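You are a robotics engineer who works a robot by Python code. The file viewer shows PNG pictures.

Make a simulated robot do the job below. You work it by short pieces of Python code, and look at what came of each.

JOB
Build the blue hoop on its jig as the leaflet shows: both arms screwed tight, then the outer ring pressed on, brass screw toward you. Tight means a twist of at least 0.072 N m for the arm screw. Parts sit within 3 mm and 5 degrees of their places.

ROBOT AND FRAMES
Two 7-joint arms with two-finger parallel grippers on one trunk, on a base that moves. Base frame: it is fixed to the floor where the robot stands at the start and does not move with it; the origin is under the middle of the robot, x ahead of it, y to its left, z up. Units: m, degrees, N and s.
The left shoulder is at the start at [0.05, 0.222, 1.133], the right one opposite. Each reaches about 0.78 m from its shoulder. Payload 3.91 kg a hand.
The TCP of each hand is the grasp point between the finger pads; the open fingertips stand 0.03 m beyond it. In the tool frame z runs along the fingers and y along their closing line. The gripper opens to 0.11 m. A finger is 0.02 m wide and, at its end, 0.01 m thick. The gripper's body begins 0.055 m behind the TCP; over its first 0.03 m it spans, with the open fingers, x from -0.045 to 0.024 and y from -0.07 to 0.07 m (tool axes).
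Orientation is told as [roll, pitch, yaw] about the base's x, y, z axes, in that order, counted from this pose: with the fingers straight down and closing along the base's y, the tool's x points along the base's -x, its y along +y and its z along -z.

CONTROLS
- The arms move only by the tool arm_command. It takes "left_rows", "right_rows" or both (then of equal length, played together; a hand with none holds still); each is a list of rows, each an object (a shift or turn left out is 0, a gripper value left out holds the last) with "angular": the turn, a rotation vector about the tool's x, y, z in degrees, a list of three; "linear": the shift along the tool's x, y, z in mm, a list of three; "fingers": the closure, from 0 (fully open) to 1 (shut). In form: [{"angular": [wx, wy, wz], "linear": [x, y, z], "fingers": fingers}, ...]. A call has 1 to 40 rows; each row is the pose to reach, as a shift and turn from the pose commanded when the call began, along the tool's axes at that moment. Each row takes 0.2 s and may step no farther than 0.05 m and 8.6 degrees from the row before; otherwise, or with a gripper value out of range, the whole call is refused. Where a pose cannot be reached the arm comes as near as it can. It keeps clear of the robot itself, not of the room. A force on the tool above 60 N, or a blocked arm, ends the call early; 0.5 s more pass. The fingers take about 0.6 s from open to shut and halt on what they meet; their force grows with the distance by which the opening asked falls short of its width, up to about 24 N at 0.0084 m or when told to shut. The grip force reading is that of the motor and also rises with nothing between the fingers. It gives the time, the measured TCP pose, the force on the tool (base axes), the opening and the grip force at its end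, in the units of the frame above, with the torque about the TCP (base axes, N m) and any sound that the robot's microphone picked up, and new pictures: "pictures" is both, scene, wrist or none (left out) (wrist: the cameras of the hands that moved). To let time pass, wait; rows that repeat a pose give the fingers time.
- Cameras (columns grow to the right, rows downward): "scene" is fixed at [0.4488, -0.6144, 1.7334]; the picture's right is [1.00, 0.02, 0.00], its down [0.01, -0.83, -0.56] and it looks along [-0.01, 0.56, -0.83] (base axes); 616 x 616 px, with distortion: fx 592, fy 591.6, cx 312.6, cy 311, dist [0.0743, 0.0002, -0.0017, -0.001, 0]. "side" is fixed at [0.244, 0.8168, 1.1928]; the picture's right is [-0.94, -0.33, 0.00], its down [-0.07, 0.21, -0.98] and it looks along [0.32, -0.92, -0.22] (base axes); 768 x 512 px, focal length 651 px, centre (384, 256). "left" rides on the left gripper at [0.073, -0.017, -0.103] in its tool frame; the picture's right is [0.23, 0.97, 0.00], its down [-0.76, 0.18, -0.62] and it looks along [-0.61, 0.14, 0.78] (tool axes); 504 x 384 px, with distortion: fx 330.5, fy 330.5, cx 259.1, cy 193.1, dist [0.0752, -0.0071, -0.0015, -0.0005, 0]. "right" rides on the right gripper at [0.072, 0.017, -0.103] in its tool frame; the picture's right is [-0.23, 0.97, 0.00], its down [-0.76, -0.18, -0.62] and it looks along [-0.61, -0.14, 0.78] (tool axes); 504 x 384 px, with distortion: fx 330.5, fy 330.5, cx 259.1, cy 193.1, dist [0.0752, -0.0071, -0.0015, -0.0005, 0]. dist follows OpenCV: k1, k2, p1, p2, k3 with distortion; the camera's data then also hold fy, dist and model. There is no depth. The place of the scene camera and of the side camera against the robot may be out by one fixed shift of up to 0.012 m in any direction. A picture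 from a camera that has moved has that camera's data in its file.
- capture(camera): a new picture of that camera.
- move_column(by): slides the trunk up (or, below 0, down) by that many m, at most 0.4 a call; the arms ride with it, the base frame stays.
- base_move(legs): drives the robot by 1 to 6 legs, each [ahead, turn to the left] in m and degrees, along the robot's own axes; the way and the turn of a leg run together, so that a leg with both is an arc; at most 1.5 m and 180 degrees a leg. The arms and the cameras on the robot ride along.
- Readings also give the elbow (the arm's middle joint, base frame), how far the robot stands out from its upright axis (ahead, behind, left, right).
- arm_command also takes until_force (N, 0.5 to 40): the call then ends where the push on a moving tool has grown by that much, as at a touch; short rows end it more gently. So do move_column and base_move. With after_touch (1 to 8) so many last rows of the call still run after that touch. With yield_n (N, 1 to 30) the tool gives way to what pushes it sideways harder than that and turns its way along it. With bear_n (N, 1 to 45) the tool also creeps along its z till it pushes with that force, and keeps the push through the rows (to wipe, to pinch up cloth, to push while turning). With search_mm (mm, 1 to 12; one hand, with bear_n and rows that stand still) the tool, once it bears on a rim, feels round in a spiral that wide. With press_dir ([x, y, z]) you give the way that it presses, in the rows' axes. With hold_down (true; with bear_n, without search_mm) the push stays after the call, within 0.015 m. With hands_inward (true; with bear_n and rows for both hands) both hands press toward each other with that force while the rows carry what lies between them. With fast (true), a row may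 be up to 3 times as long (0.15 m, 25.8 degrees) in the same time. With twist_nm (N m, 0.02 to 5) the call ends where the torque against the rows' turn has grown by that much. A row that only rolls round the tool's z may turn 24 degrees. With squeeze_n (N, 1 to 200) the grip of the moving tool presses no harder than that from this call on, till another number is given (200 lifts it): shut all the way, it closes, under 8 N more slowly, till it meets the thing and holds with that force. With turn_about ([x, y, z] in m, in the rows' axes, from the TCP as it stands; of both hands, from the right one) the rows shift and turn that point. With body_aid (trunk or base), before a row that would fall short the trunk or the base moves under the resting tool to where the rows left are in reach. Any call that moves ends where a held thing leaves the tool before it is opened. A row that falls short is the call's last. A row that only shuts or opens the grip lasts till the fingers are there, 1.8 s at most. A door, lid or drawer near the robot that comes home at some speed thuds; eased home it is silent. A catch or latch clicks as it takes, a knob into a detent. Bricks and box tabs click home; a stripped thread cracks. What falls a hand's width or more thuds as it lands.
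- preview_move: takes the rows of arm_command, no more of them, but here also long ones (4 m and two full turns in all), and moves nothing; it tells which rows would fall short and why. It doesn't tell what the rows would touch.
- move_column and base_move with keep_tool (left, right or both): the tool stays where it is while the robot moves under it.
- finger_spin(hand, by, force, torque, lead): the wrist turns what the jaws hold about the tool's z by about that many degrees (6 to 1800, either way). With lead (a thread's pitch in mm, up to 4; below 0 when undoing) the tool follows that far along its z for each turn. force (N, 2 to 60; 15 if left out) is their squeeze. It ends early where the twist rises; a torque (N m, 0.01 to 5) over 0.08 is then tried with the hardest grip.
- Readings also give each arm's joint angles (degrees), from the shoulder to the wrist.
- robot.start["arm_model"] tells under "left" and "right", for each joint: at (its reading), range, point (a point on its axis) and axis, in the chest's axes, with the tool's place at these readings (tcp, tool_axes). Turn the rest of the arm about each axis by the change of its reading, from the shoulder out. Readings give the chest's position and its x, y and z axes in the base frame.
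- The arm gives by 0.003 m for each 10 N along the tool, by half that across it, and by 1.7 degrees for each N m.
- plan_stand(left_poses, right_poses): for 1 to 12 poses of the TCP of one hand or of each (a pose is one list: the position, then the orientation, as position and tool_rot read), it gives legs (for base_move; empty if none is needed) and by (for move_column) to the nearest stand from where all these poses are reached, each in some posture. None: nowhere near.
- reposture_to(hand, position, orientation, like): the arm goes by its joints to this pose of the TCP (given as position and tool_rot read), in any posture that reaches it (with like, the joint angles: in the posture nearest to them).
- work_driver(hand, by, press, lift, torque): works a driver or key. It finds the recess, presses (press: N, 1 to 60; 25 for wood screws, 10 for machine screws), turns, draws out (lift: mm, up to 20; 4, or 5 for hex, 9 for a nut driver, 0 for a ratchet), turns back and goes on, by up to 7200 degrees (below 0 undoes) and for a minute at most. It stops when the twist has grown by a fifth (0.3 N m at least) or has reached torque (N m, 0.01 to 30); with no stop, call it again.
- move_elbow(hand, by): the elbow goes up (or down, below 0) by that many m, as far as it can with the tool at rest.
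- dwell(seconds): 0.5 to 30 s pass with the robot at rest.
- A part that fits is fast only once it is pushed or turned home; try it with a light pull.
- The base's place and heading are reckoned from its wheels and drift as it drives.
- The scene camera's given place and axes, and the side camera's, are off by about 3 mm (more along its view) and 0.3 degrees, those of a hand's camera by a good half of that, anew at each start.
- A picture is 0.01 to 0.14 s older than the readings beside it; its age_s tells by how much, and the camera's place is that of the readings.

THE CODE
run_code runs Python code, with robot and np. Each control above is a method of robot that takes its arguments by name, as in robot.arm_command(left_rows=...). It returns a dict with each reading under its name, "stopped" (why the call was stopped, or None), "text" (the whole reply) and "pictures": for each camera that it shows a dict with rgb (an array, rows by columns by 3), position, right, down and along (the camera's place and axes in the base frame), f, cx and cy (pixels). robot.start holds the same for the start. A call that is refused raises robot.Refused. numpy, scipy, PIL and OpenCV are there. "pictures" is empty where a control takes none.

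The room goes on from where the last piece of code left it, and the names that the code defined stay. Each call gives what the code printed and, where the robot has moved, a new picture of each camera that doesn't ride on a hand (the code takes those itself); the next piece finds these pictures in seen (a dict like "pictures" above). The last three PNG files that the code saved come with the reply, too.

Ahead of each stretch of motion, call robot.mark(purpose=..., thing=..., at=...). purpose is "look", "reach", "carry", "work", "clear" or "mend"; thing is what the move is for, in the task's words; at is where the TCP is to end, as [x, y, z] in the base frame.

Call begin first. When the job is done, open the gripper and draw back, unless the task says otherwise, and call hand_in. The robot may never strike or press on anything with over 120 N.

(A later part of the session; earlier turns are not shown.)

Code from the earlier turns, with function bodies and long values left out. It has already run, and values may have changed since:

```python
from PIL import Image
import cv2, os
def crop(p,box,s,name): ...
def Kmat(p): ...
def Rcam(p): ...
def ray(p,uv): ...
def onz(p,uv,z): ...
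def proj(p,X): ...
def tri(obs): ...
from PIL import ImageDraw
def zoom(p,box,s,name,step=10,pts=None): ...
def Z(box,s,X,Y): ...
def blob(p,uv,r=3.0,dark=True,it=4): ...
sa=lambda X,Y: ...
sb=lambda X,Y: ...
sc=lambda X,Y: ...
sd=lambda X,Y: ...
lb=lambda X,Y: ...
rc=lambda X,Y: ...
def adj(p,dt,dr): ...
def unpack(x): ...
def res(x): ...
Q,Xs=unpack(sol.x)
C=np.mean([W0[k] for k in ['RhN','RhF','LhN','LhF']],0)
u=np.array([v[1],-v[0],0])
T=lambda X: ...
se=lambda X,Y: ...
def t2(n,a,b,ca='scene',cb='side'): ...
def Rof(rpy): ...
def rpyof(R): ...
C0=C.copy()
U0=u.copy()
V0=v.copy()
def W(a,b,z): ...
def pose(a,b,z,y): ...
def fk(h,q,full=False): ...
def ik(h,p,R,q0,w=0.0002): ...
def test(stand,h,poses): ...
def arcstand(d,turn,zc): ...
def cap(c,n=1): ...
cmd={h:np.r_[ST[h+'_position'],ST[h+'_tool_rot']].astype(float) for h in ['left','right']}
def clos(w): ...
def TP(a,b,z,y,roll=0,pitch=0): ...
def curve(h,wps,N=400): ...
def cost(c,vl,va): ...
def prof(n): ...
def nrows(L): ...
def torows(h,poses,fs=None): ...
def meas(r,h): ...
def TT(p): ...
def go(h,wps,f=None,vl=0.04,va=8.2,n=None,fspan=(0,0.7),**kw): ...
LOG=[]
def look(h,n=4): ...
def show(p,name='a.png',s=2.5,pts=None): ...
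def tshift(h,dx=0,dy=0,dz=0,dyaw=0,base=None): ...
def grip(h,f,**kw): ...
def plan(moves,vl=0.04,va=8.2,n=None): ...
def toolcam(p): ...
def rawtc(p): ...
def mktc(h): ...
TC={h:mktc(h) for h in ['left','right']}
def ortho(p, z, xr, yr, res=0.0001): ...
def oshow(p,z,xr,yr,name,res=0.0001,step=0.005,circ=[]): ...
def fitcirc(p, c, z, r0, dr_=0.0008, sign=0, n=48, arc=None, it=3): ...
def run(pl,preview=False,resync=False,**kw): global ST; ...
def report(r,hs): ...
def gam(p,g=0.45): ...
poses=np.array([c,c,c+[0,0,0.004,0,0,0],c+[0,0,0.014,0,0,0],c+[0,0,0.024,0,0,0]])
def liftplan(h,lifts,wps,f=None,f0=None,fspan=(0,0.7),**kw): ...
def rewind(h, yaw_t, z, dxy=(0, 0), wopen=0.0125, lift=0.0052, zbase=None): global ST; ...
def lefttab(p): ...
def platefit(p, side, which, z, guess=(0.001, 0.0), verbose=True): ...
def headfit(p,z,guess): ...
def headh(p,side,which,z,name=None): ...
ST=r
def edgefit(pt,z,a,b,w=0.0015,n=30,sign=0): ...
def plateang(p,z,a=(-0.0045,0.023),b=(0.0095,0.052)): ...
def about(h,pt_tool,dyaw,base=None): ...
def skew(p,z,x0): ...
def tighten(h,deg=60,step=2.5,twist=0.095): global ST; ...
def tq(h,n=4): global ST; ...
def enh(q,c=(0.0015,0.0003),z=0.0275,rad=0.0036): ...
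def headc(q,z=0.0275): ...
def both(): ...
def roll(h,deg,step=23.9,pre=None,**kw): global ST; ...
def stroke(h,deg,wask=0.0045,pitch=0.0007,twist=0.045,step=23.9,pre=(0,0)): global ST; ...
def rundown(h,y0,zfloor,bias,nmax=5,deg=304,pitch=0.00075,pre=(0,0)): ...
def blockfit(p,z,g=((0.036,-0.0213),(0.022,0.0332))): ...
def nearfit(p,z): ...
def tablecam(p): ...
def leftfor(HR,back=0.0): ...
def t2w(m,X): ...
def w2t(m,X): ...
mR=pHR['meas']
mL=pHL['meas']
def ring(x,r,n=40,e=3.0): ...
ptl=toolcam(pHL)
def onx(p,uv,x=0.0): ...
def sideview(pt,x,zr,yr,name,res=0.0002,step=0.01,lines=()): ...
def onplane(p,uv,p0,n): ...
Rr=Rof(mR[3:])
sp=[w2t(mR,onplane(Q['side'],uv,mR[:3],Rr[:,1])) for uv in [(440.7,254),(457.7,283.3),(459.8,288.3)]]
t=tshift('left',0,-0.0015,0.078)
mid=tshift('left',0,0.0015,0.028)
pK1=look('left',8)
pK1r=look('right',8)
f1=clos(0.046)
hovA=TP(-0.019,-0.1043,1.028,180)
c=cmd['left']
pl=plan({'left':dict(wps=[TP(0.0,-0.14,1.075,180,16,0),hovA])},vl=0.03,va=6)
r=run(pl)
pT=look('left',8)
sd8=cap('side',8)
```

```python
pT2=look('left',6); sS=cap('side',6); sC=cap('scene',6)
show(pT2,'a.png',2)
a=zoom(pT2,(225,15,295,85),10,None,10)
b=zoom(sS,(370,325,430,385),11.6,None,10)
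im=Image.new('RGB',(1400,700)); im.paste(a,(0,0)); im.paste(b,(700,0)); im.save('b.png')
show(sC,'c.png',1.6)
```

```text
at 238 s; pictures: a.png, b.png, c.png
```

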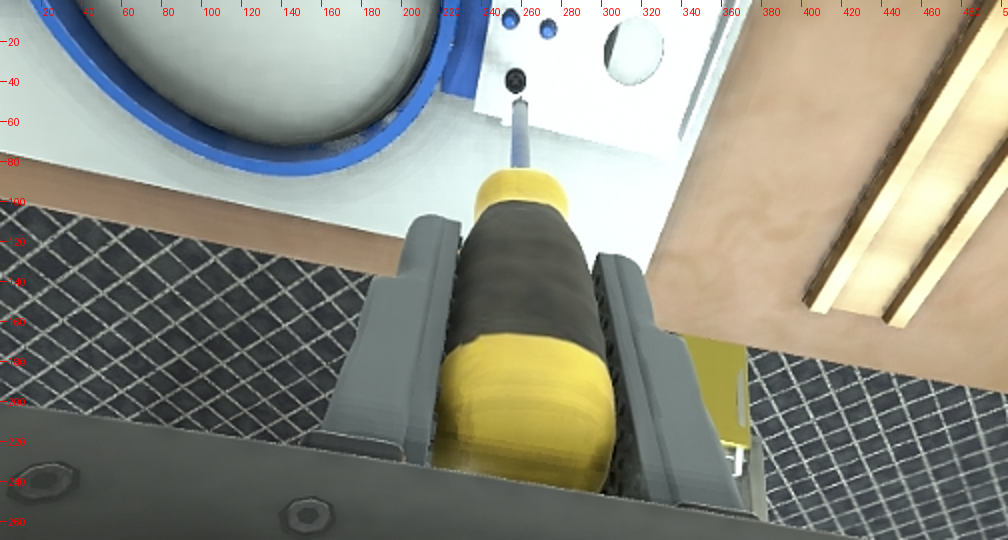

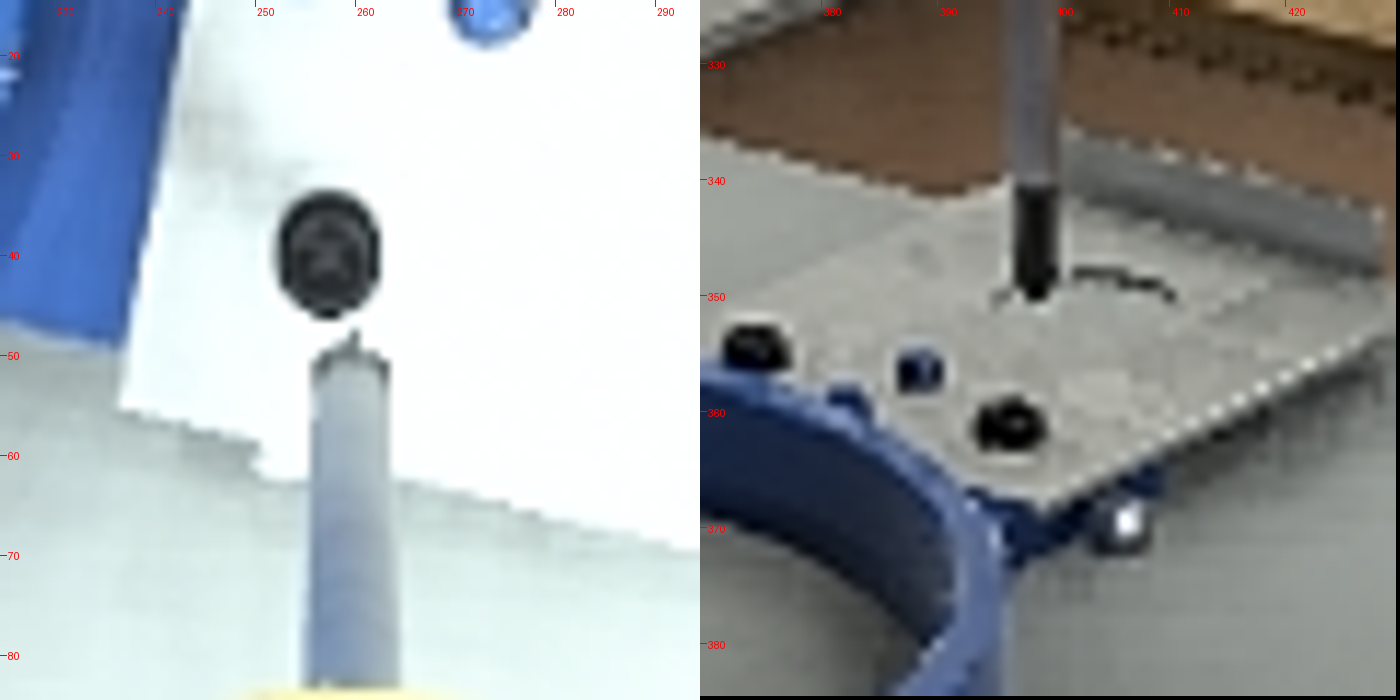

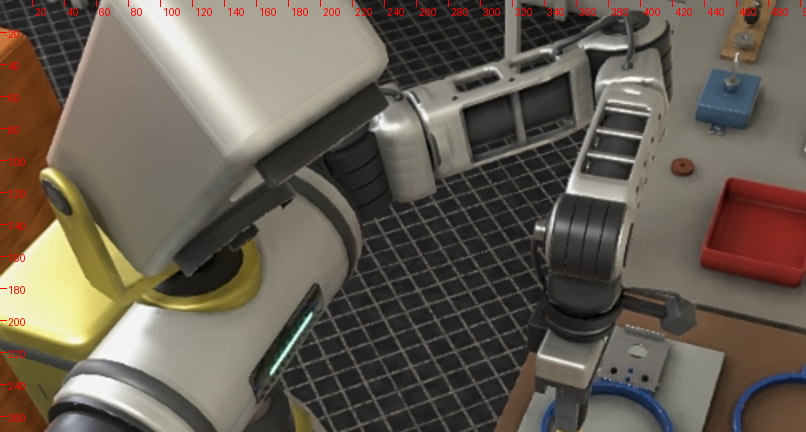

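```python
sq=dict(sS); sq.update({k:Q['side'][k] for k in ['position','right','down','along']})
H,e1=tri([(pT2,(257.3,39.6)),(sq,(396.2,359.9))])
K,e2=tri([(pT2,(259.7,49.0)),(sq,(398.4,350.3))])
print(T(H),e1,T(K),e2,(T(K)-T(H))*1000)
m=pT2['meas']
print('tip tool',w2t(m,K),'head tool',w2t(m,H))
for z in [0.843,0.844,0.845]:
    print(z,T(onz(pT2,(257.3,39.6),z)))
tc=toolcam(pT2)
print(TC['left'])
for z in [0.168,0.170,0.172]:
    print(z,onz(tc,(259.7,49.0),z), proj(tc,[0,0,z]))
# shank axis
for uv,z in [((259.6,83),0.095),((259.6,83),0.10),((259.6,53),0.155)]: print(onz(tc,uv,z))
print(proj(pT2,t2w(m,[0,0,.17])))
```

```text
[-0.0177 -0.1027  0.8436] [np.float64(0.8), np.float64(0.8)] [-0.02   -0.1051  0.858 ] [np.float64(0.6), np.float64(0.6)] [-2.3437 -2.4177 14.3591]
tip tool [-0.0009  0.0005  0.1706] head tool [ 0.0015 -0.0019  0.185 ]
0.843 [-0.0172 -0.1022  0.843 ]
0.844 [-0.017  -0.1021  0.844 ]
0.845 [-0.0167 -0.1021  0.845 ]
{'position': array([ 0.0725, -0.0176, -0.104 ]), 'right': array([ 0.2274,  0.9738, -0.0001]), 'down': array([-0.7608,  0.1775, -0.6243]), 'along': array([-0.6079,  0.1421,  0.7812])}
0.168 [-0.0003 -0.0001  0.168 ] [[259.8852  48.6631]]
0.17 [-0.0008  0.      0.17  ] [[259.8797  47.9   ]]
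0.172 [-0.0013  0.0002  0.172 ] [[259.8743  47.1456]]
[ 0.0007 -0.0005  0.095 ]
[-0.0011 -0.0001  0.1   ]
[ 0.0005 -0.0004  0.155 ]
[[259.6383  48.6287]]
at 238 s; pictures: none, as the robot has not moved
```

```python
tgt=cmd['left'].copy(); tgt[:3]+=0.0024*U0+0.0022*V0+np.array([0,0,-0.0083])
robot.mark(purpose='reach',thing='right arm, near screw (driver tip over its head)',at=[float(x) for x in tgt[:3]])
r=go('left',[tgt],n=2)
def tipview(name='b.png',sidebox=None,n=5):
    p=look('left',n); s=cap('side',n); s.update({k:Q['side'][k] for k in ['position','right','down','along']})
    K=t2w(p['meas'],[-0.0009,0.0005,0.1706]); uv=proj(s,K)[0]; x,y=int(uv[0]),int(uv[1])
    a=zoom(p,(225,15,295,85),10,None,10); b=zoom(s,(x-30,y-30,x+30,y+30),11.6,None,10,pts=[uv])
    im=Image.new('RGB',(1400,700)); im.paste(a,(0,0)); im.paste(b,(700,0)); im.save(name)
    return p,s
p,s=tipview()
```

```text
left at [ -0.0162  -0.1031   1.0179   0.       0.     179.8995] err mm [ 0.1 -1.1 -1.8] F [0.0, -1.5, -1.8] Tq [-0.02, 0.0, 0.03] w 0.029 g 24.1 q [97.5, 44.6, -85.1, 127.3, -79.6, 94.8, 84.3]
t 239.4 | left joints allow a turn about the tool's z of: [250.0, -90.0]
at 239 s; pictures: scene, side, b.png
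```

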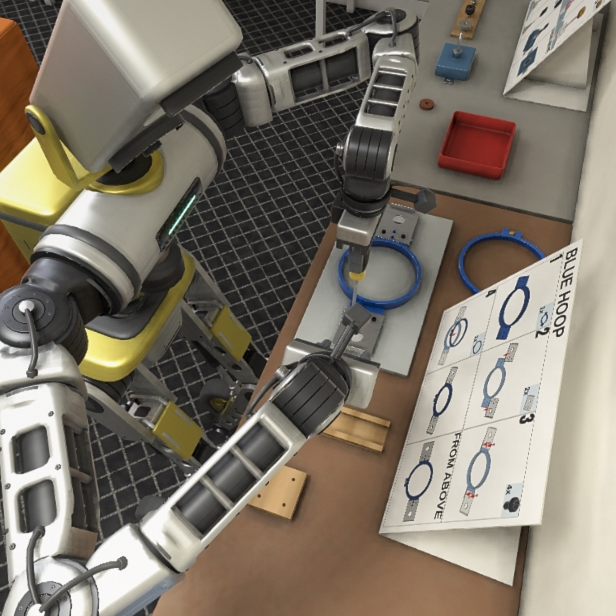

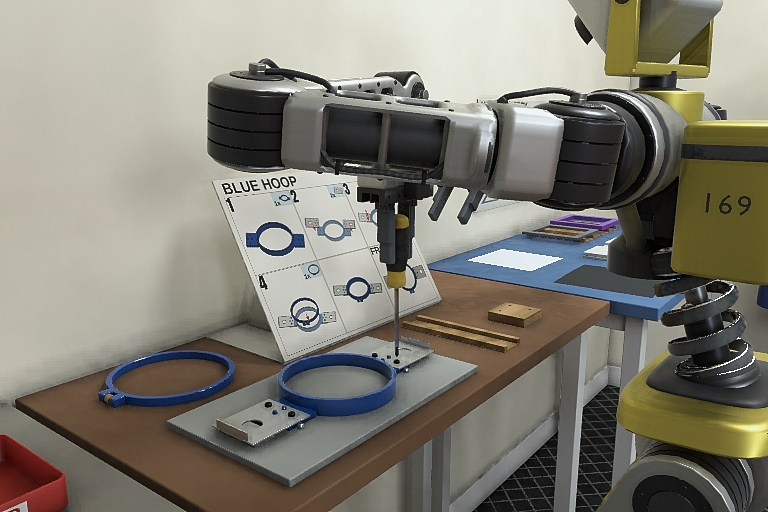

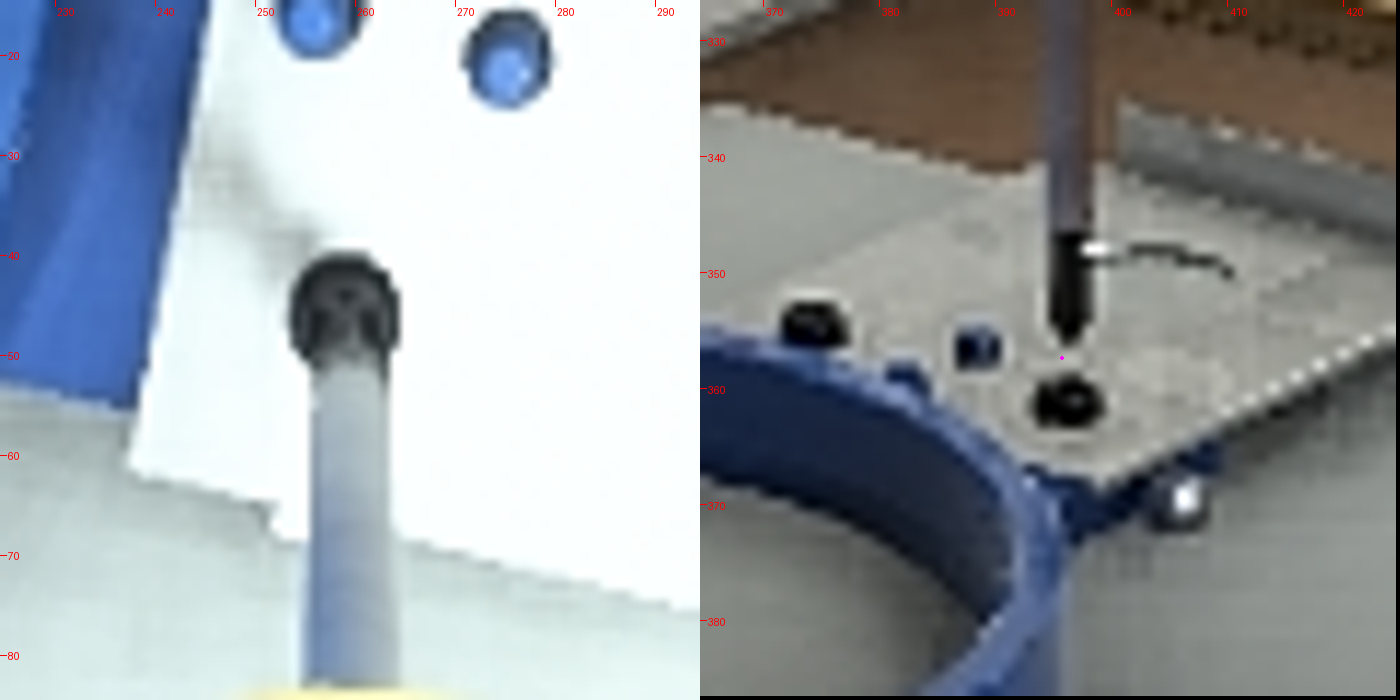

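```python
HOV=cmd['left'].copy(); HOVm=meas(ST,'left')
robot.mark(purpose='work',thing='right arm, near screw: tighten with the screwdriver',at=[float(x) for x in HOV[:3]-[0,0,0.008]])
r=robot.work_driver(hand='left',by=360,press=10,lift=4,torque=0.11)
print(r['text']); ST=r
print(TT(meas(r,'left')))
p,s=tipview()
show(p,'a.png',2)
```

```text
t: 258.2
left_position: [0.5074, -0.0123, 1.0115]
left_tool_rot: [-0.6, 0.3, 106.0]
left_force: [0.9, 0.7, 0.5]
left_wrist_torque: [0.01, 0.03, 0.04]
left_width: 0.029
left_gripper_force: 23.9
left_joint angles: [93.0, 44.1, -81.7, 128.1, -82.4, 96.8, 30.5]
left_elbow: [0.5594, 0.2702, 1.163]
right_position: [0.4784, -0.2167, 1.0406]
right_tool_rot: [-0.2, 45.1, -109.0]
right_force: [0.1, 0.5, -1.2]
right_wrist_torque: [0.01, -0.02, 0.01]
right_width: 0.0457
right_gripper_force: 0.0
right_joint angles: [80.4, 54.9, -73.6, 121.3, -69.5, 59.7, -29.4]
right_elbow: [0.2244, -0.5364, 1.1232]
trunk travel left (down, up): [-0.392, 0.091]
robot x, y, heading: [0.1544, -0.0251, -19.9]
stands out: [0.425, 0.293, 0.477, 0.519]
chest position: [0.1577, -0.0265, 1.1489]
chest axes: [[0.9399, -0.3414, 0.0001], [0.3414, 0.9399, 0.0], [-0.0001, 0.0, 1.0]]
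turned: 0.0
stopped: the twist has grown
[ -0.0181  -0.1046   1.0115  -0.6      0.3    124.8995]
at 258 s; pictures: scene, side, b.png, a.png
```

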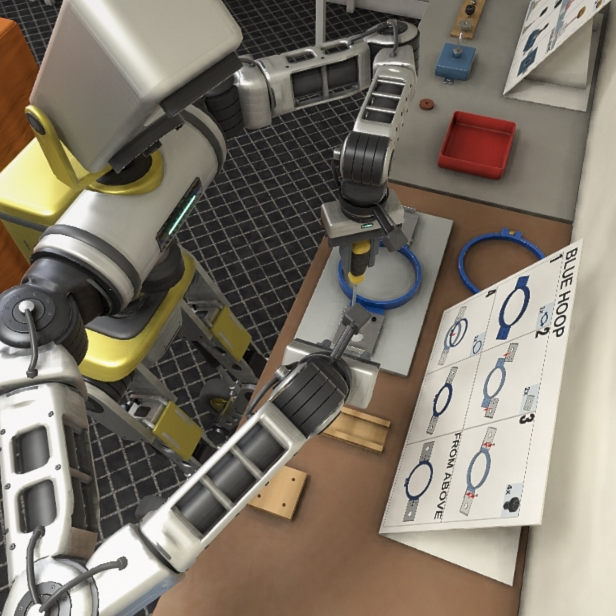

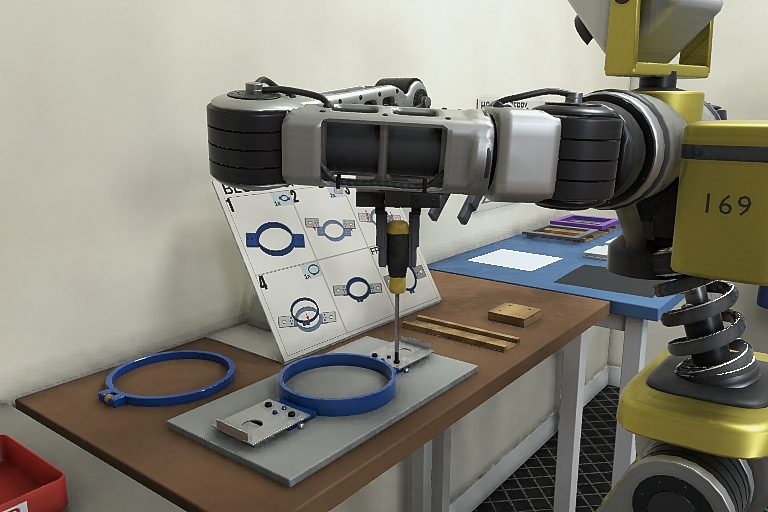

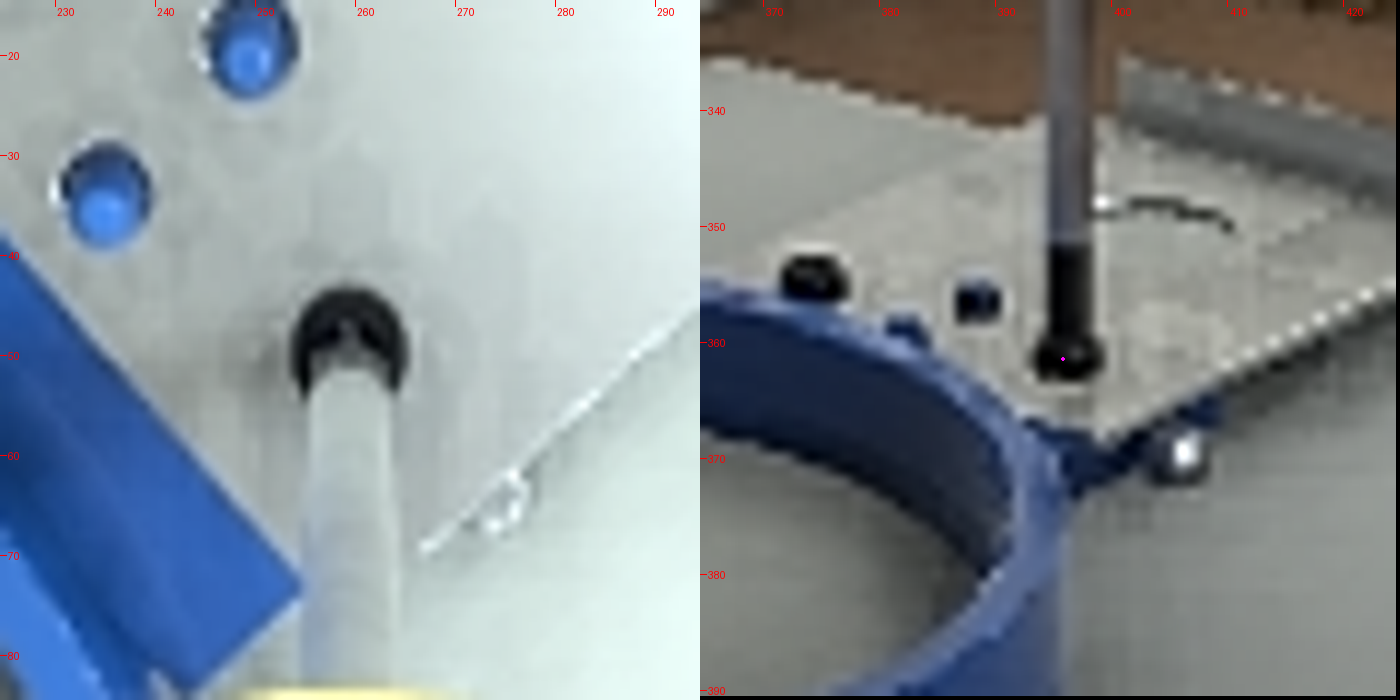

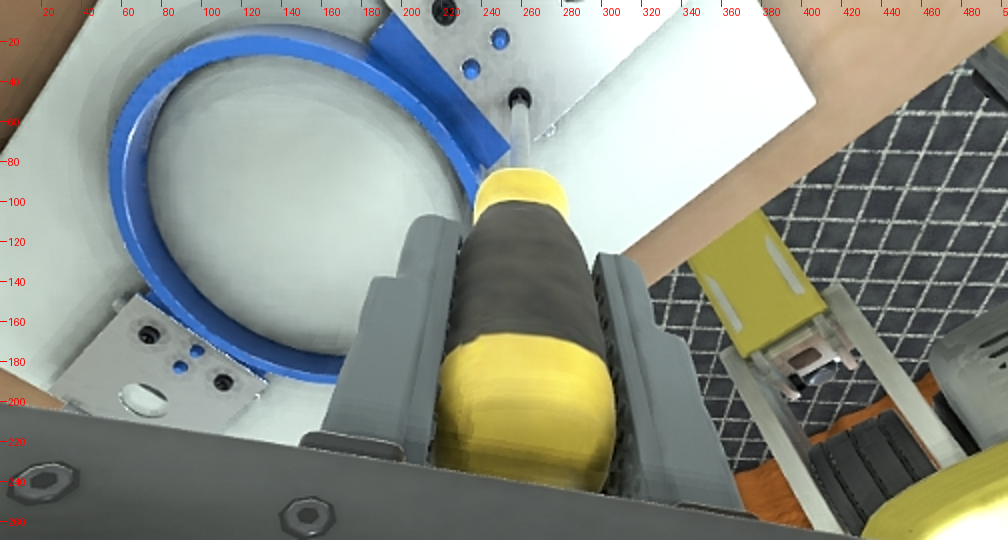

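```python
print(tq('left',30))
print({k:v for k,v in r.items() if k not in('pictures','text')}.keys())
```

```text
tz [ 0.03  0.03  0.01  0.03  0.    0.    0.01  0.02  0.   -0.04  0.    0.02  0.01 -0.01 -0.02  0.01  0.   -0.01  0.02  0.02  0.02  0.04 -0.02  0.02
  0.02  0.04 -0.05 -0.01 -0.01 -0.01] mean [-0.0127 -0.0083  0.0057 24.09    0.112  -0.0367  0.0547]
[[-0.04  0.01  0.03 24.2   0.24  0.04  0.26]
 [-0.01 -0.01  0.03 23.9   0.19  0.14  0.04]
 [-0.02  0.    0.01 24.3   0.05 -0.43 -0.57]
 [-0.03  0.02  0.03 24.6   0.07 -0.07  0.13]
 [-0.03 -0.01  0.   23.9   0.51 -0.57 -0.17]
 [-0.03 -0.02  0.   23.5  -0.45 -0.18  0.07]
 [ 0.   -0.02  0.01 24.    0.04  0.14  0.12]
 [ 0.05 -0.02  0.02 23.3   0.44 -0.46  0.41]
 [-0.02 -0.03  0.   23.6   0.27  0.21 -0.25]
 [ 0.01  0.   -0.04 24.2   0.13 -0.11  0.31]
 [-0.01 -0.04  0.   24.6   0.3   0.   -0.1 ]
 [-0.01 -0.01  0.02 24.7  -0.27  0.26  0.42]
 [-0.03  0.01  0.01 24.4   0.34  0.04  0.  ]
 [-0.01 -0.01 -0.01 24.9  -0.15 -0.17 -0.3 ]
 [-0.02 -0.01 -0.02 23.7  -0.21  0.23  0.45]
 [-0.04 -0.01  0.01 24.1   0.28 -0.17  0.09]
 [-0.01 -0.01  0.   23.8   0.27  0.1   0.14]
 [-0.02 -0.05 -0.01 23.9   0.87  0.06  0.29]
 [-0.02  0.03  0.02 24.1   0.1   0.06 -0.22]
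 [-0.01 -0.01  0.02 23.8   0.1   0.13 -0.01]
 [ 0.01 -0.04  0.02 24.   -0.22 -0.33  0.09]
 [-0.02 -0.02  0.04 24.3  -0.23  0.09 -0.19]
 [ 0.    0.01 -0.02 24.3   0.3  -0.45 -0.19]
 [-0.04  0.02  0.02 24.3   0.19  0.    0.56]
 [ 0.   -0.04  0.02 24.2   0.11  0.01  0.09]
 [-0.05  0.02  0.04 24.2  -0.02 -0.22 -0.22]
 [ 0.02  0.01 -0.05 23.9   0.23  0.18  0.04]
 [-0.01 -0.01 -0.01 24.5  -0.28 -0.17 -0.17]
 [ 0.   -0.02 -0.01 23.6  -0.22  0.33  0.16]
 [ 0.01  0.01 -0.01 23.9   0.38  0.21  0.36]]
dict_keys(['stopped', 't', 'left_position', 'left_tool_rot', 'left_force', 'left_wrist_torque', 'left_width', 'left_gripper_force', 'left_joint angles', 'left_elbow', 'right_position', 'right_tool_rot', 'right_force', 'right_wrist_torque', 'right_width', 'right_gripper_force', 'right_joint angles', 'right_elbow', 'trunk travel left (down, up)', 'robot x, y, heading', 'stands out', 'chest position', 'chest axes', 'turned'])
at 273 s; pictures: scene, side
```

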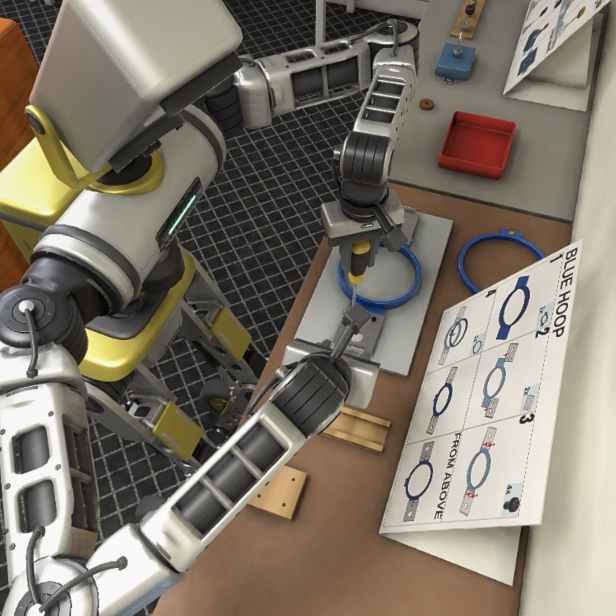

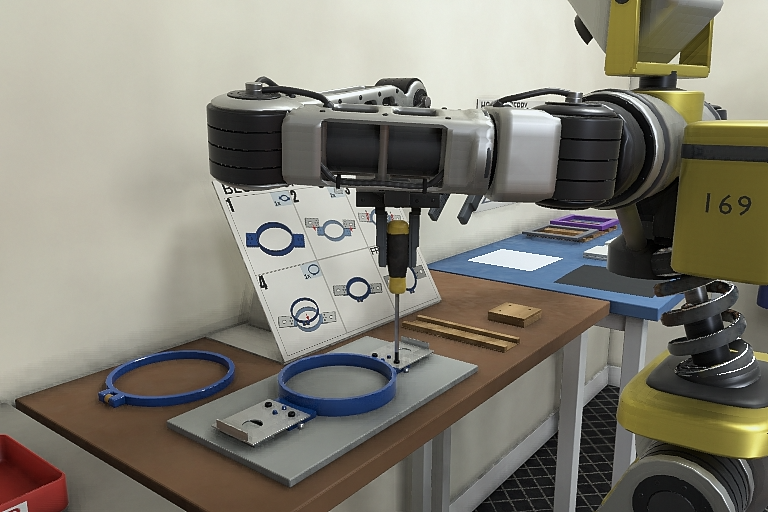

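```python
cmd['left']=meas(ST,'left'); y0=cmd['left'][5]
robot.mark(purpose='work',thing='right arm, near screw: measure its twist with the screwdriver',at=[float(x) for x in cmd['left'][:3]])
rows=[{'angular':[0,0,0]}]*2+[{'angular':[0,0,1.5*(i+1)]} for i in range(18)]
r=robot.arm_command(left_rows=rows,bear_n=10,twist_nm=0.10); ST=r
print(r['text'])
print(TT(meas(r,'left')), y0-meas(r,'left')[5])
v=tq('left',3)
p,s=tipview()
```

```text
t: 275.8
left_position: [0.5069, -0.0128, 1.0115]
left_tool_rot: [-0.7, 0.1, 101.4]
left_force: [-0.4, 0.5, -0.3]
left_wrist_torque: [0.02, 0.03, 0.04]
left_width: 0.029
left_gripper_force: 24.0
left_joint angles: [92.8, 43.9, -81.4, 128.1, -82.5, 97.2, 26.2]
left_elbow: [0.5595, 0.265, 1.1631]
right_position: [0.4784, -0.2167, 1.0406]
right_tool_rot: [-0.2, 45.1, -108.9]
right_force: [-0.4, -0.6, -0.5]
right_wrist_torque: [0.03, 0.04, 0.0]
right_width: 0.0457
right_gripper_force: 0.0
right_joint angles: [80.4, 54.9, -73.6, 121.3, -69.5, 59.7, -29.4]
right_elbow: [0.2244, -0.5364, 1.1232]
left joints allow a turn about the tool's z of: [190.0, -150.0]
trunk travel left (down, up): [-0.392, 0.091]
robot x, y, heading: [0.1544, -0.0251, -19.9]
stands out: [0.425, 0.293, 0.476, 0.519]
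chest position: [0.1576, -0.0265, 1.1489]
chest axes: [[0.9399, -0.3414, 0.0001], [0.3414, 0.9399, 0.0], [-0.0001, 0.0, 1.0]]
stopped in row 6 (left hand): the torque grew by the amount asked; the commanded pose is now the measured one
[ -0.0184  -0.1052   1.0115  -0.7      0.1    120.2995] 4.599999999999994
tz [0.09 0.08 0.06] mean [ 0.0167  0.0267  0.0767 23.8333 -0.1567  0.0567  0.0167]
at 277 s; pictures: scene, side, b.png
```

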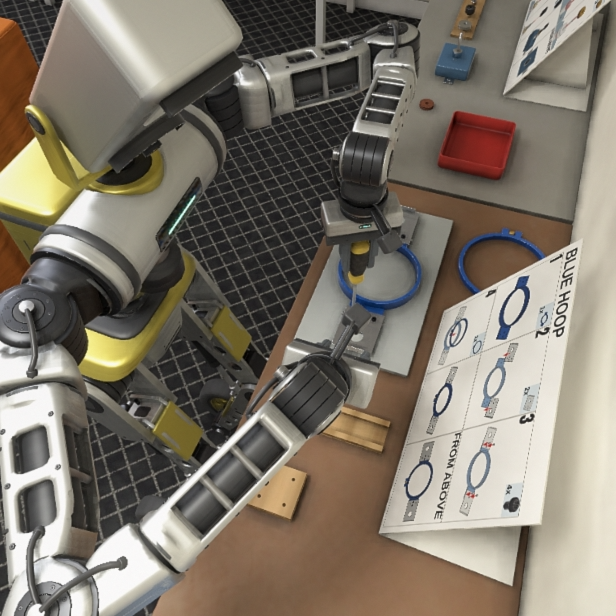

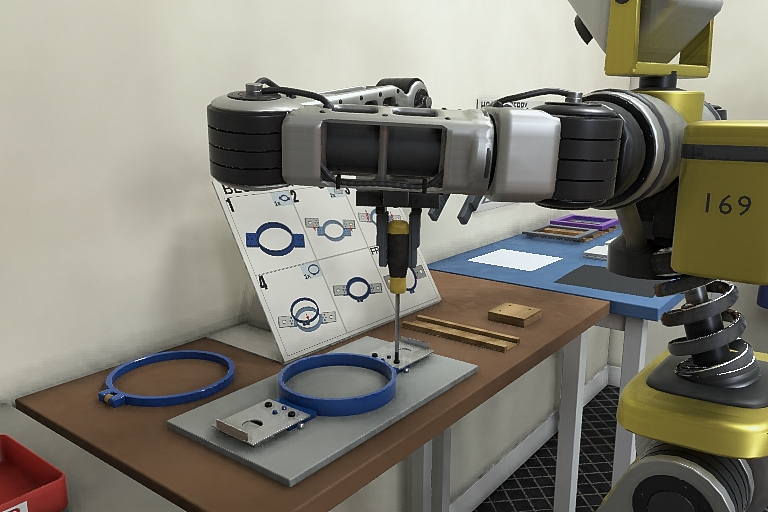

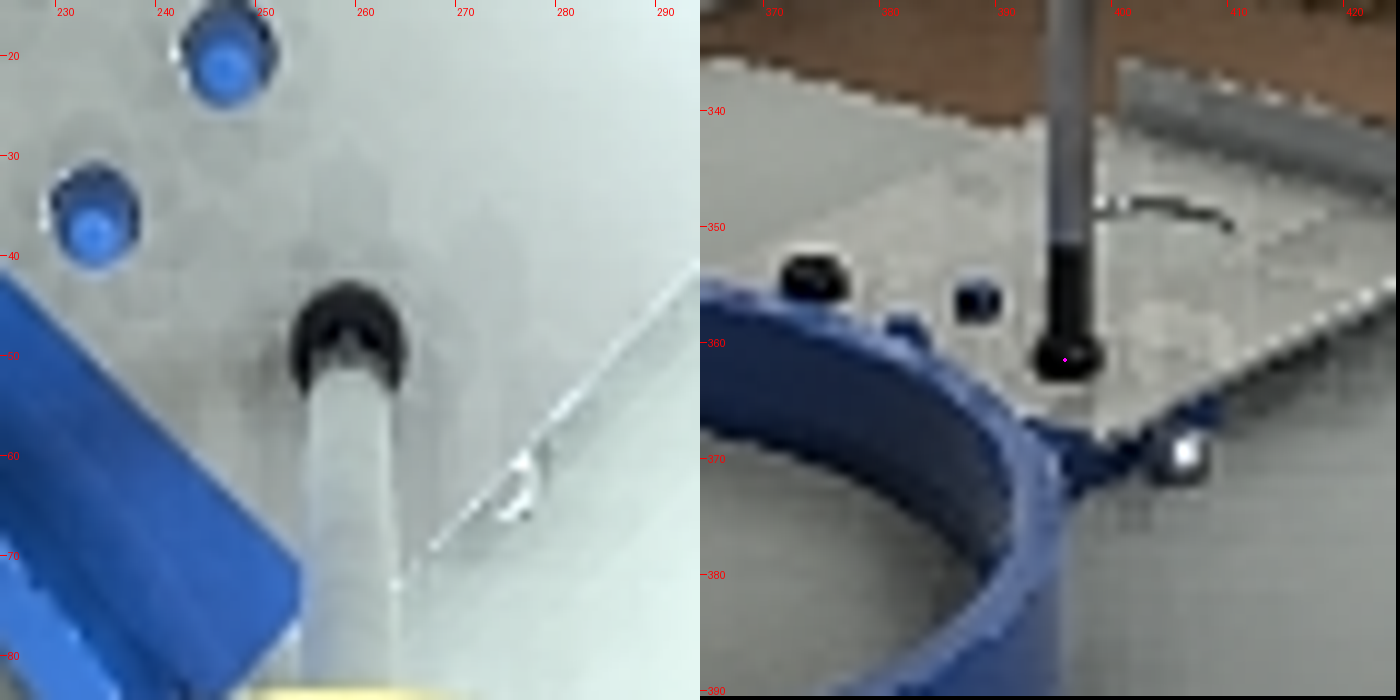

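```python
TIP=np.array([-0.0007,0.0003,0.1706])
tip0=t2w(HOV,TIP); print(T(tip0))
def tippose(tipw,yaw):
    R=Rof([0,0,yaw]); return np.r_[tipw-R@TIP,0,0,yaw]
cmd['left']=meas(ST,'left'); c=cmd['left'].copy()
yw=c[5]+3
tgt=tippose(tip0+0.040*U0+np.array([0,0,0.0005]),yw)
up=c.copy(); up[2]+=0.013; up[5]=yw
mid=tgt.copy(); mid[2]+=0.005
robot.mark(purpose='reach',thing='right arm, far screw (driver tip over its head)',at=[float(x) for x in tgt[:3]])
first=c.copy(); first[2]+=0.005; first[5]+=2
cc=cmd['left'].copy(); cmd['left']=first
poses,_=plan({'left':dict(wps=[up,mid,tgt])},vl=0.016)['left']; cmd['left']=cc
r=run({'left':(np.vstack([first,poses]),None)})
p,s=tipview()
```

```text
Traceback (most recent call last):
  File "code87", line 2, in <module>
    tip0=t2w(HOV,TIP); print(T(tip0))
                             ~^^^^^^
  File "code6", line 26, in <lambda>
    T=lambda X:np.array([(X-C)@u,(X-C)@v,X[2]])
               ~~~~~~~~^^^^^^^^^^^^^^^^^^^^^^^^
ValueError: setting an array element with a sequence. The requested array has an inhomogeneous shape after 1 dimensions. The detected shape was (3,) + inhomogeneous part.
at 277 s; pictures: none, as the robot has not moved
```

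```python
print(C,C0,u,U0,V0)
def T(X): 
    X=np.array(X,float); d=X[:2]-C0[:2]; return np.array([d@U0[:2],d@V0[:2],X[2]])
v=V0.copy()
tip0=t2w(HOV,TIP); print(T(tip0))
def tippose(tipw,yaw):
    R=Rof([0,0,yaw]); return np.r_[tipw-R@TIP,0,0,yaw]
cmd['left']=meas(ST,'left'); c=cmd['left'].copy()
yw=c[5]+3
tgt=tippose(tip0+0.040*U0+np.array([0,0,0.0005]),yw)
up=c.copy(); up[2]+=0.013; up[5]=yw
mid=tgt.copy(); mid[2]+=0.005
print(TT(c),TT(tgt))
assert abs(TT(tgt)[0]-0.023)<0.003 and abs(TT(tgt)[1]+0.102)<0.003
robot.mark(purpose='reach',thing='right arm, far screw (driver tip over its head)',at=[float(x) for x in tgt[:3]])
first=c.copy(); first[2]+=0.005; first[5]+=2
cc=cmd['left'].copy(); cmd['left']=first
poses,_=plan({'left':dict(wps=[up,mid,tgt])},vl=0.016)['left']; cmd['left']=cc
r=run({'left':(np.vstack([first,poses]),None)})
p,s=tipview()
```

```text
[0.5584 0.0808 0.8374] [0.5584 0.0808 0.8374] [ 0.9461 -0.3239  0.    ] [ 0.9461 -0.3239  0.    ] [0.3239 0.9461 0.    ]
[-0.0173 -0.1024  0.8491]
[ -0.0184  -0.1052   1.0115  -0.7      0.1    120.2995] [  0.0233  -0.1028   1.0202   0.       0.     123.2995]
left at [  0.0236  -0.1031   1.0204   0.      -0.1    122.8995] err mm [ 0.1 -0.4  0.2] F [0.1, -0.2, -2.0] Tq [-0.03, 0.0, -0.04] w 0.029 g 23.8 q [93.0, 42.1, -81.1, 118.4, -82.8, 98.6, 21.0]
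t 279.0 | left joints allow a turn about the tool's z of: [190.0, -150.0]
at 279 s; pictures: scene, side, b.png
```

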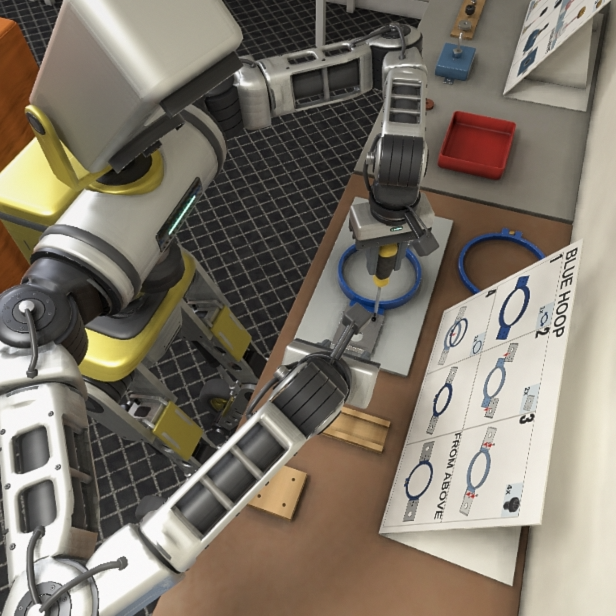

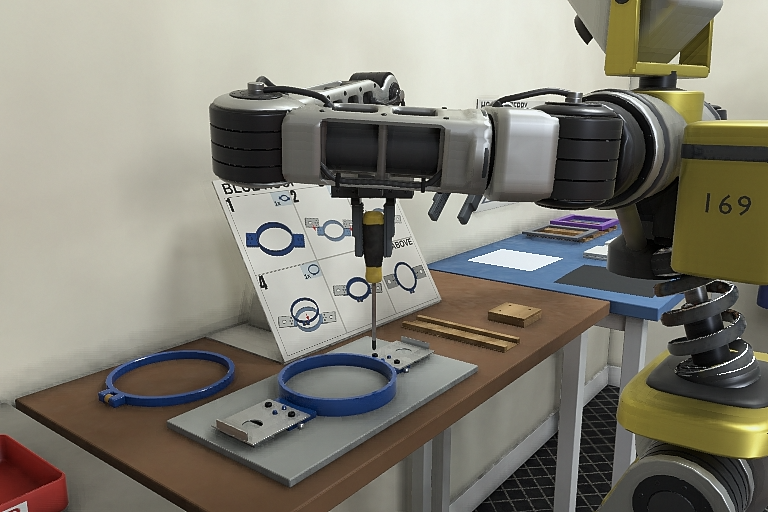

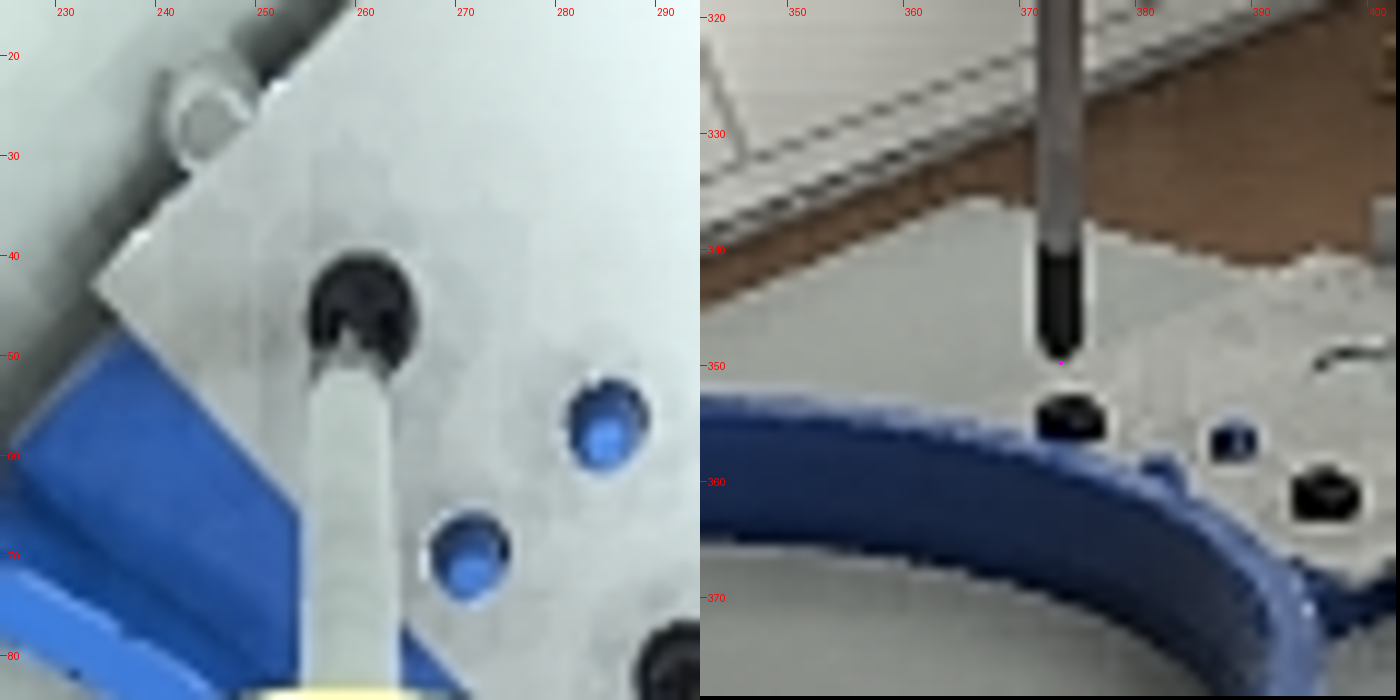

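```python
def off(p,s,hl,hs,kl,ks):
    H,e1=tri([(p,hl),(s,hs)]); K,e2=tri([(p,kl),(s,ks)])
    print('head',T(H),e1,'tip',T(K),e2,'head-tip mm',(T(H)-T(K))*1000,'tip tool',w2t(p['meas'],K)); return H-K
d=off(p,s,(260.8,45.5),(374.4,353.8),(259.4,49.0),(373.5,349.5))
print(np.hypot(d[0],d[1]))
```

```text
head [ 0.0227 -0.1046  0.8429] [np.float64(0.1), np.float64(0.1)] tip [ 0.0231 -0.1033  0.8498] [np.float64(0.2), np.float64(0.2)] head-tip mm [-0.4111 -1.3416 -6.9778] tip tool [0.0002 0.0005 0.1706]
0.0014032321628326678
at 279 s; pictures: none, as the robot has not moved
```

```python
robot.mark(purpose='work',thing='right arm, far screw: tighten with the screwdriver',at=[float(x) for x in cmd['left'][:3]-[0,0,0.009]])
r=robot.work_driver(hand='left',by=360,press=10,lift=4,torque=0.11); ST=r
print(r['text'])
print(TT(meas(r,'left')))
p,s=tipview()
show(p,'a.png',2)
```

```text
t: 297.2
left_position: [0.5456, -0.0239, 1.0116]
left_tool_rot: [-0.2, 0.4, 42.1]
left_force: [-0.1, -0.1, 0.0]
left_wrist_torque: [0.03, -0.06, 0.01]
left_width: 0.029
left_gripper_force: 24.2
left_joint angles: [89.0, 42.5, -78.2, 119.4, -85.0, 99.6, -40.6]
left_elbow: [0.5636, 0.2642, 1.1498]
right_position: [0.4784, -0.2167, 1.0405]
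right_tool_rot: [-0.2, 45.1, -109.0]
right_force: [-0.3, -0.4, 0.3]
right_wrist_torque: [-0.02, -0.01, 0.02]
right_width: 0.0457
right_gripper_force: 0.0
right_joint angles: [80.4, 54.9, -73.6, 121.3, -69.5, 59.7, -29.4]
right_elbow: [0.2244, -0.5364, 1.1232]
trunk travel left (down, up): [-0.392, 0.091]
robot x, y, heading: [0.1545, -0.0252, -19.9]
stands out: [0.425, 0.293, 0.472, 0.519]
chest position: [0.1577, -0.0265, 1.1489]
chest axes: [[0.9399, -0.3414, 0.0001], [0.3414, 0.9399, 0.0], [-0.0001, 0.0, 1.0]]
turned: 4.0
stopped: the twist has grown
[ 0.0218 -0.1032  1.0116 -0.2     0.4    60.9995]
at 297 s; pictures: scene, side, b.png, a.png
```

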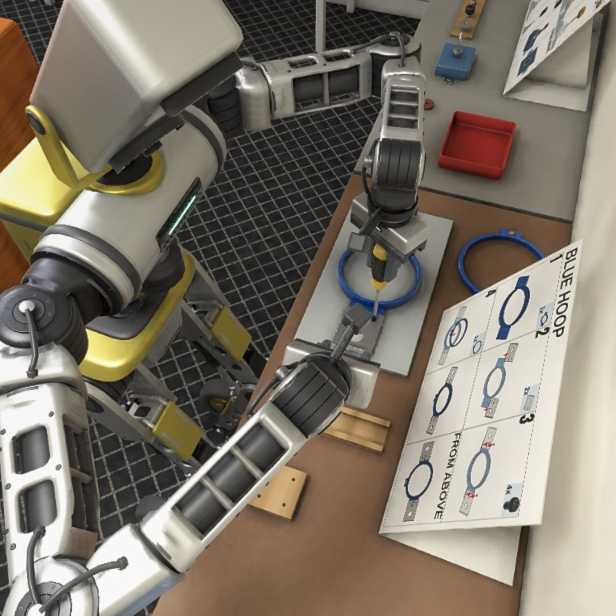

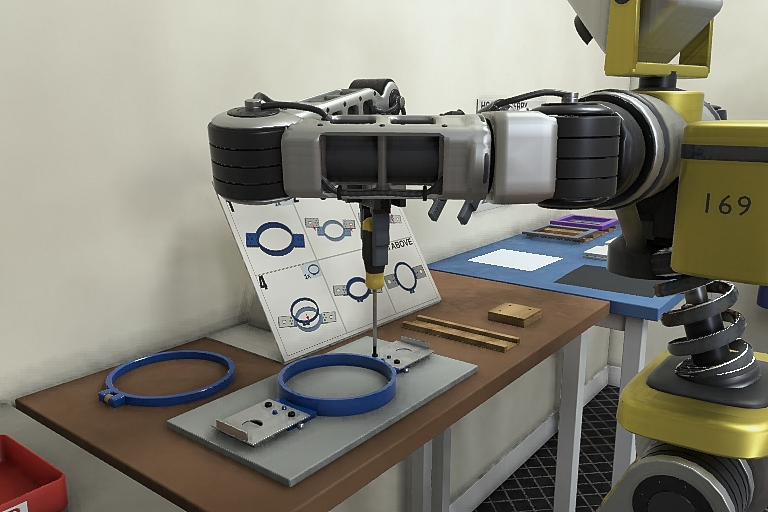

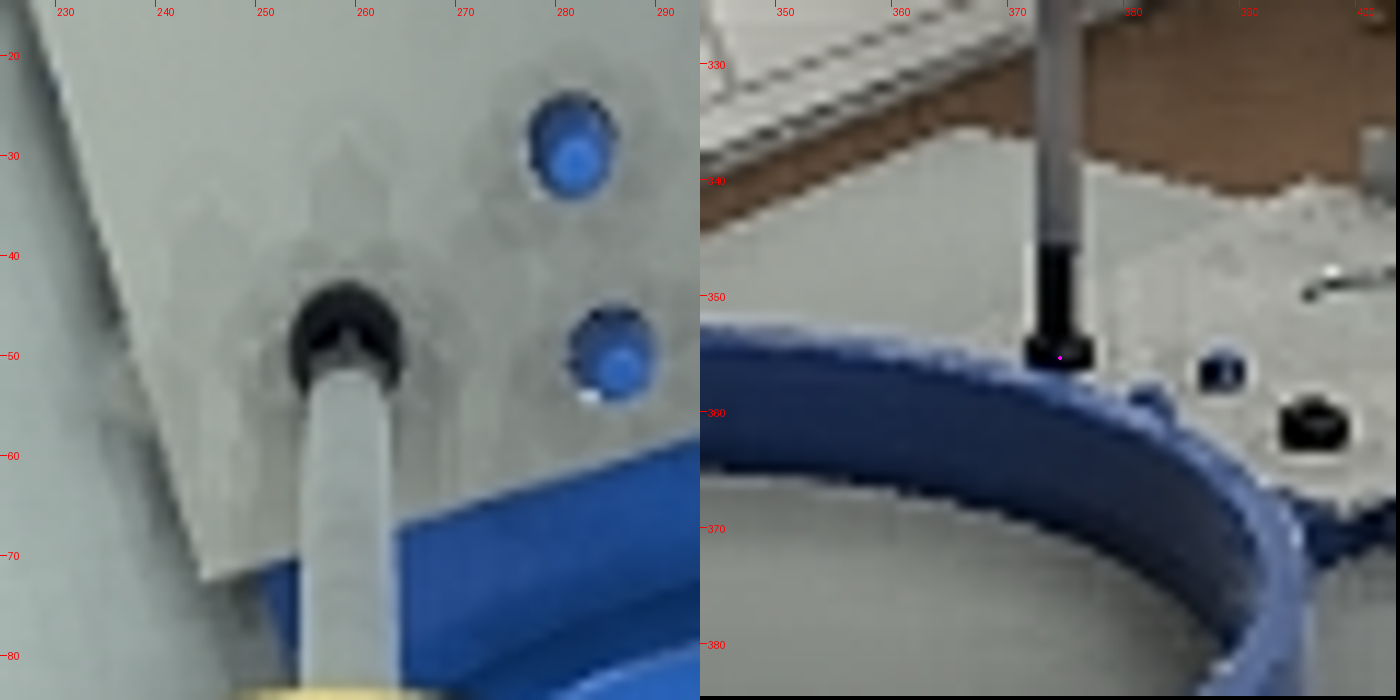

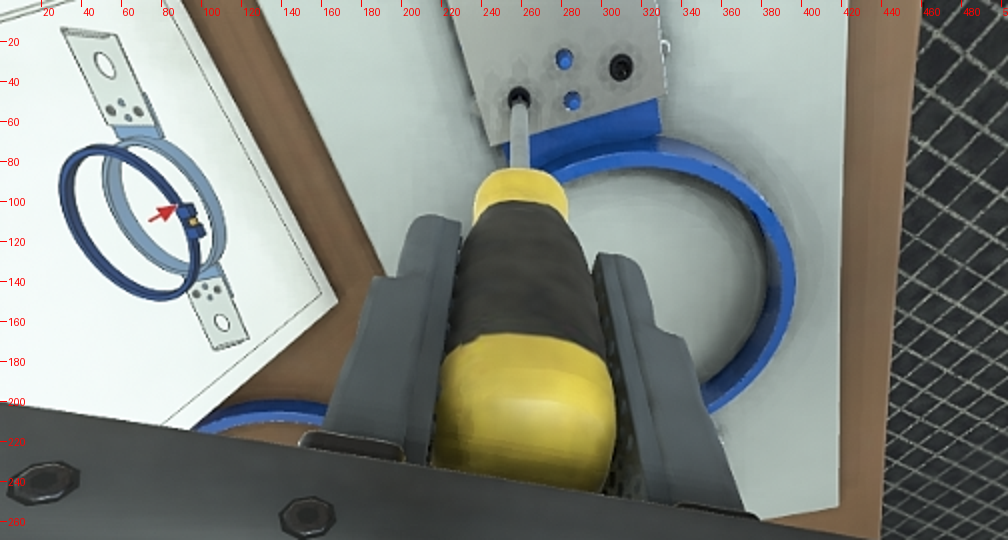

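```python
for i,q in enumerate(LOG[-8:]): print(i-8,q['cam'],TT(q['meas']))
pa=LOG[-4]
a=zoom(pa,(55,150,135,210),8.7,None,10); b=zoom(s,(250,395,310,435),11.6,None,10)
im=Image.new('RGB',(1400,540)); im.paste(a,(0,0)); im.paste(b,(700,0)); im.save('b.png')
```

```text
-8 left [  0.0205  -0.2207   1.0213  41.7     -0.2    180.0995]
-7 left [ -0.0192  -0.1049   1.0286  -0.1      0.     179.8995]
-6 left [ -0.0192  -0.1049   1.0286  -0.1      0.     179.8995]
-5 left [ -0.0162  -0.1031   1.0179   0.       0.     179.8995]
-4 left [ -0.0181  -0.1046   1.0115  -0.6      0.3    124.8995]
-3 left [ -0.0184  -0.1052   1.0115  -0.7      0.1    120.2995]
-2 left [  0.0236  -0.1031   1.0204   0.      -0.1    122.8995]
-1 left [ 0.0218 -0.1032  1.0116 -0.2     0.4    60.9995]
at 297 s; pictures: b.png
```

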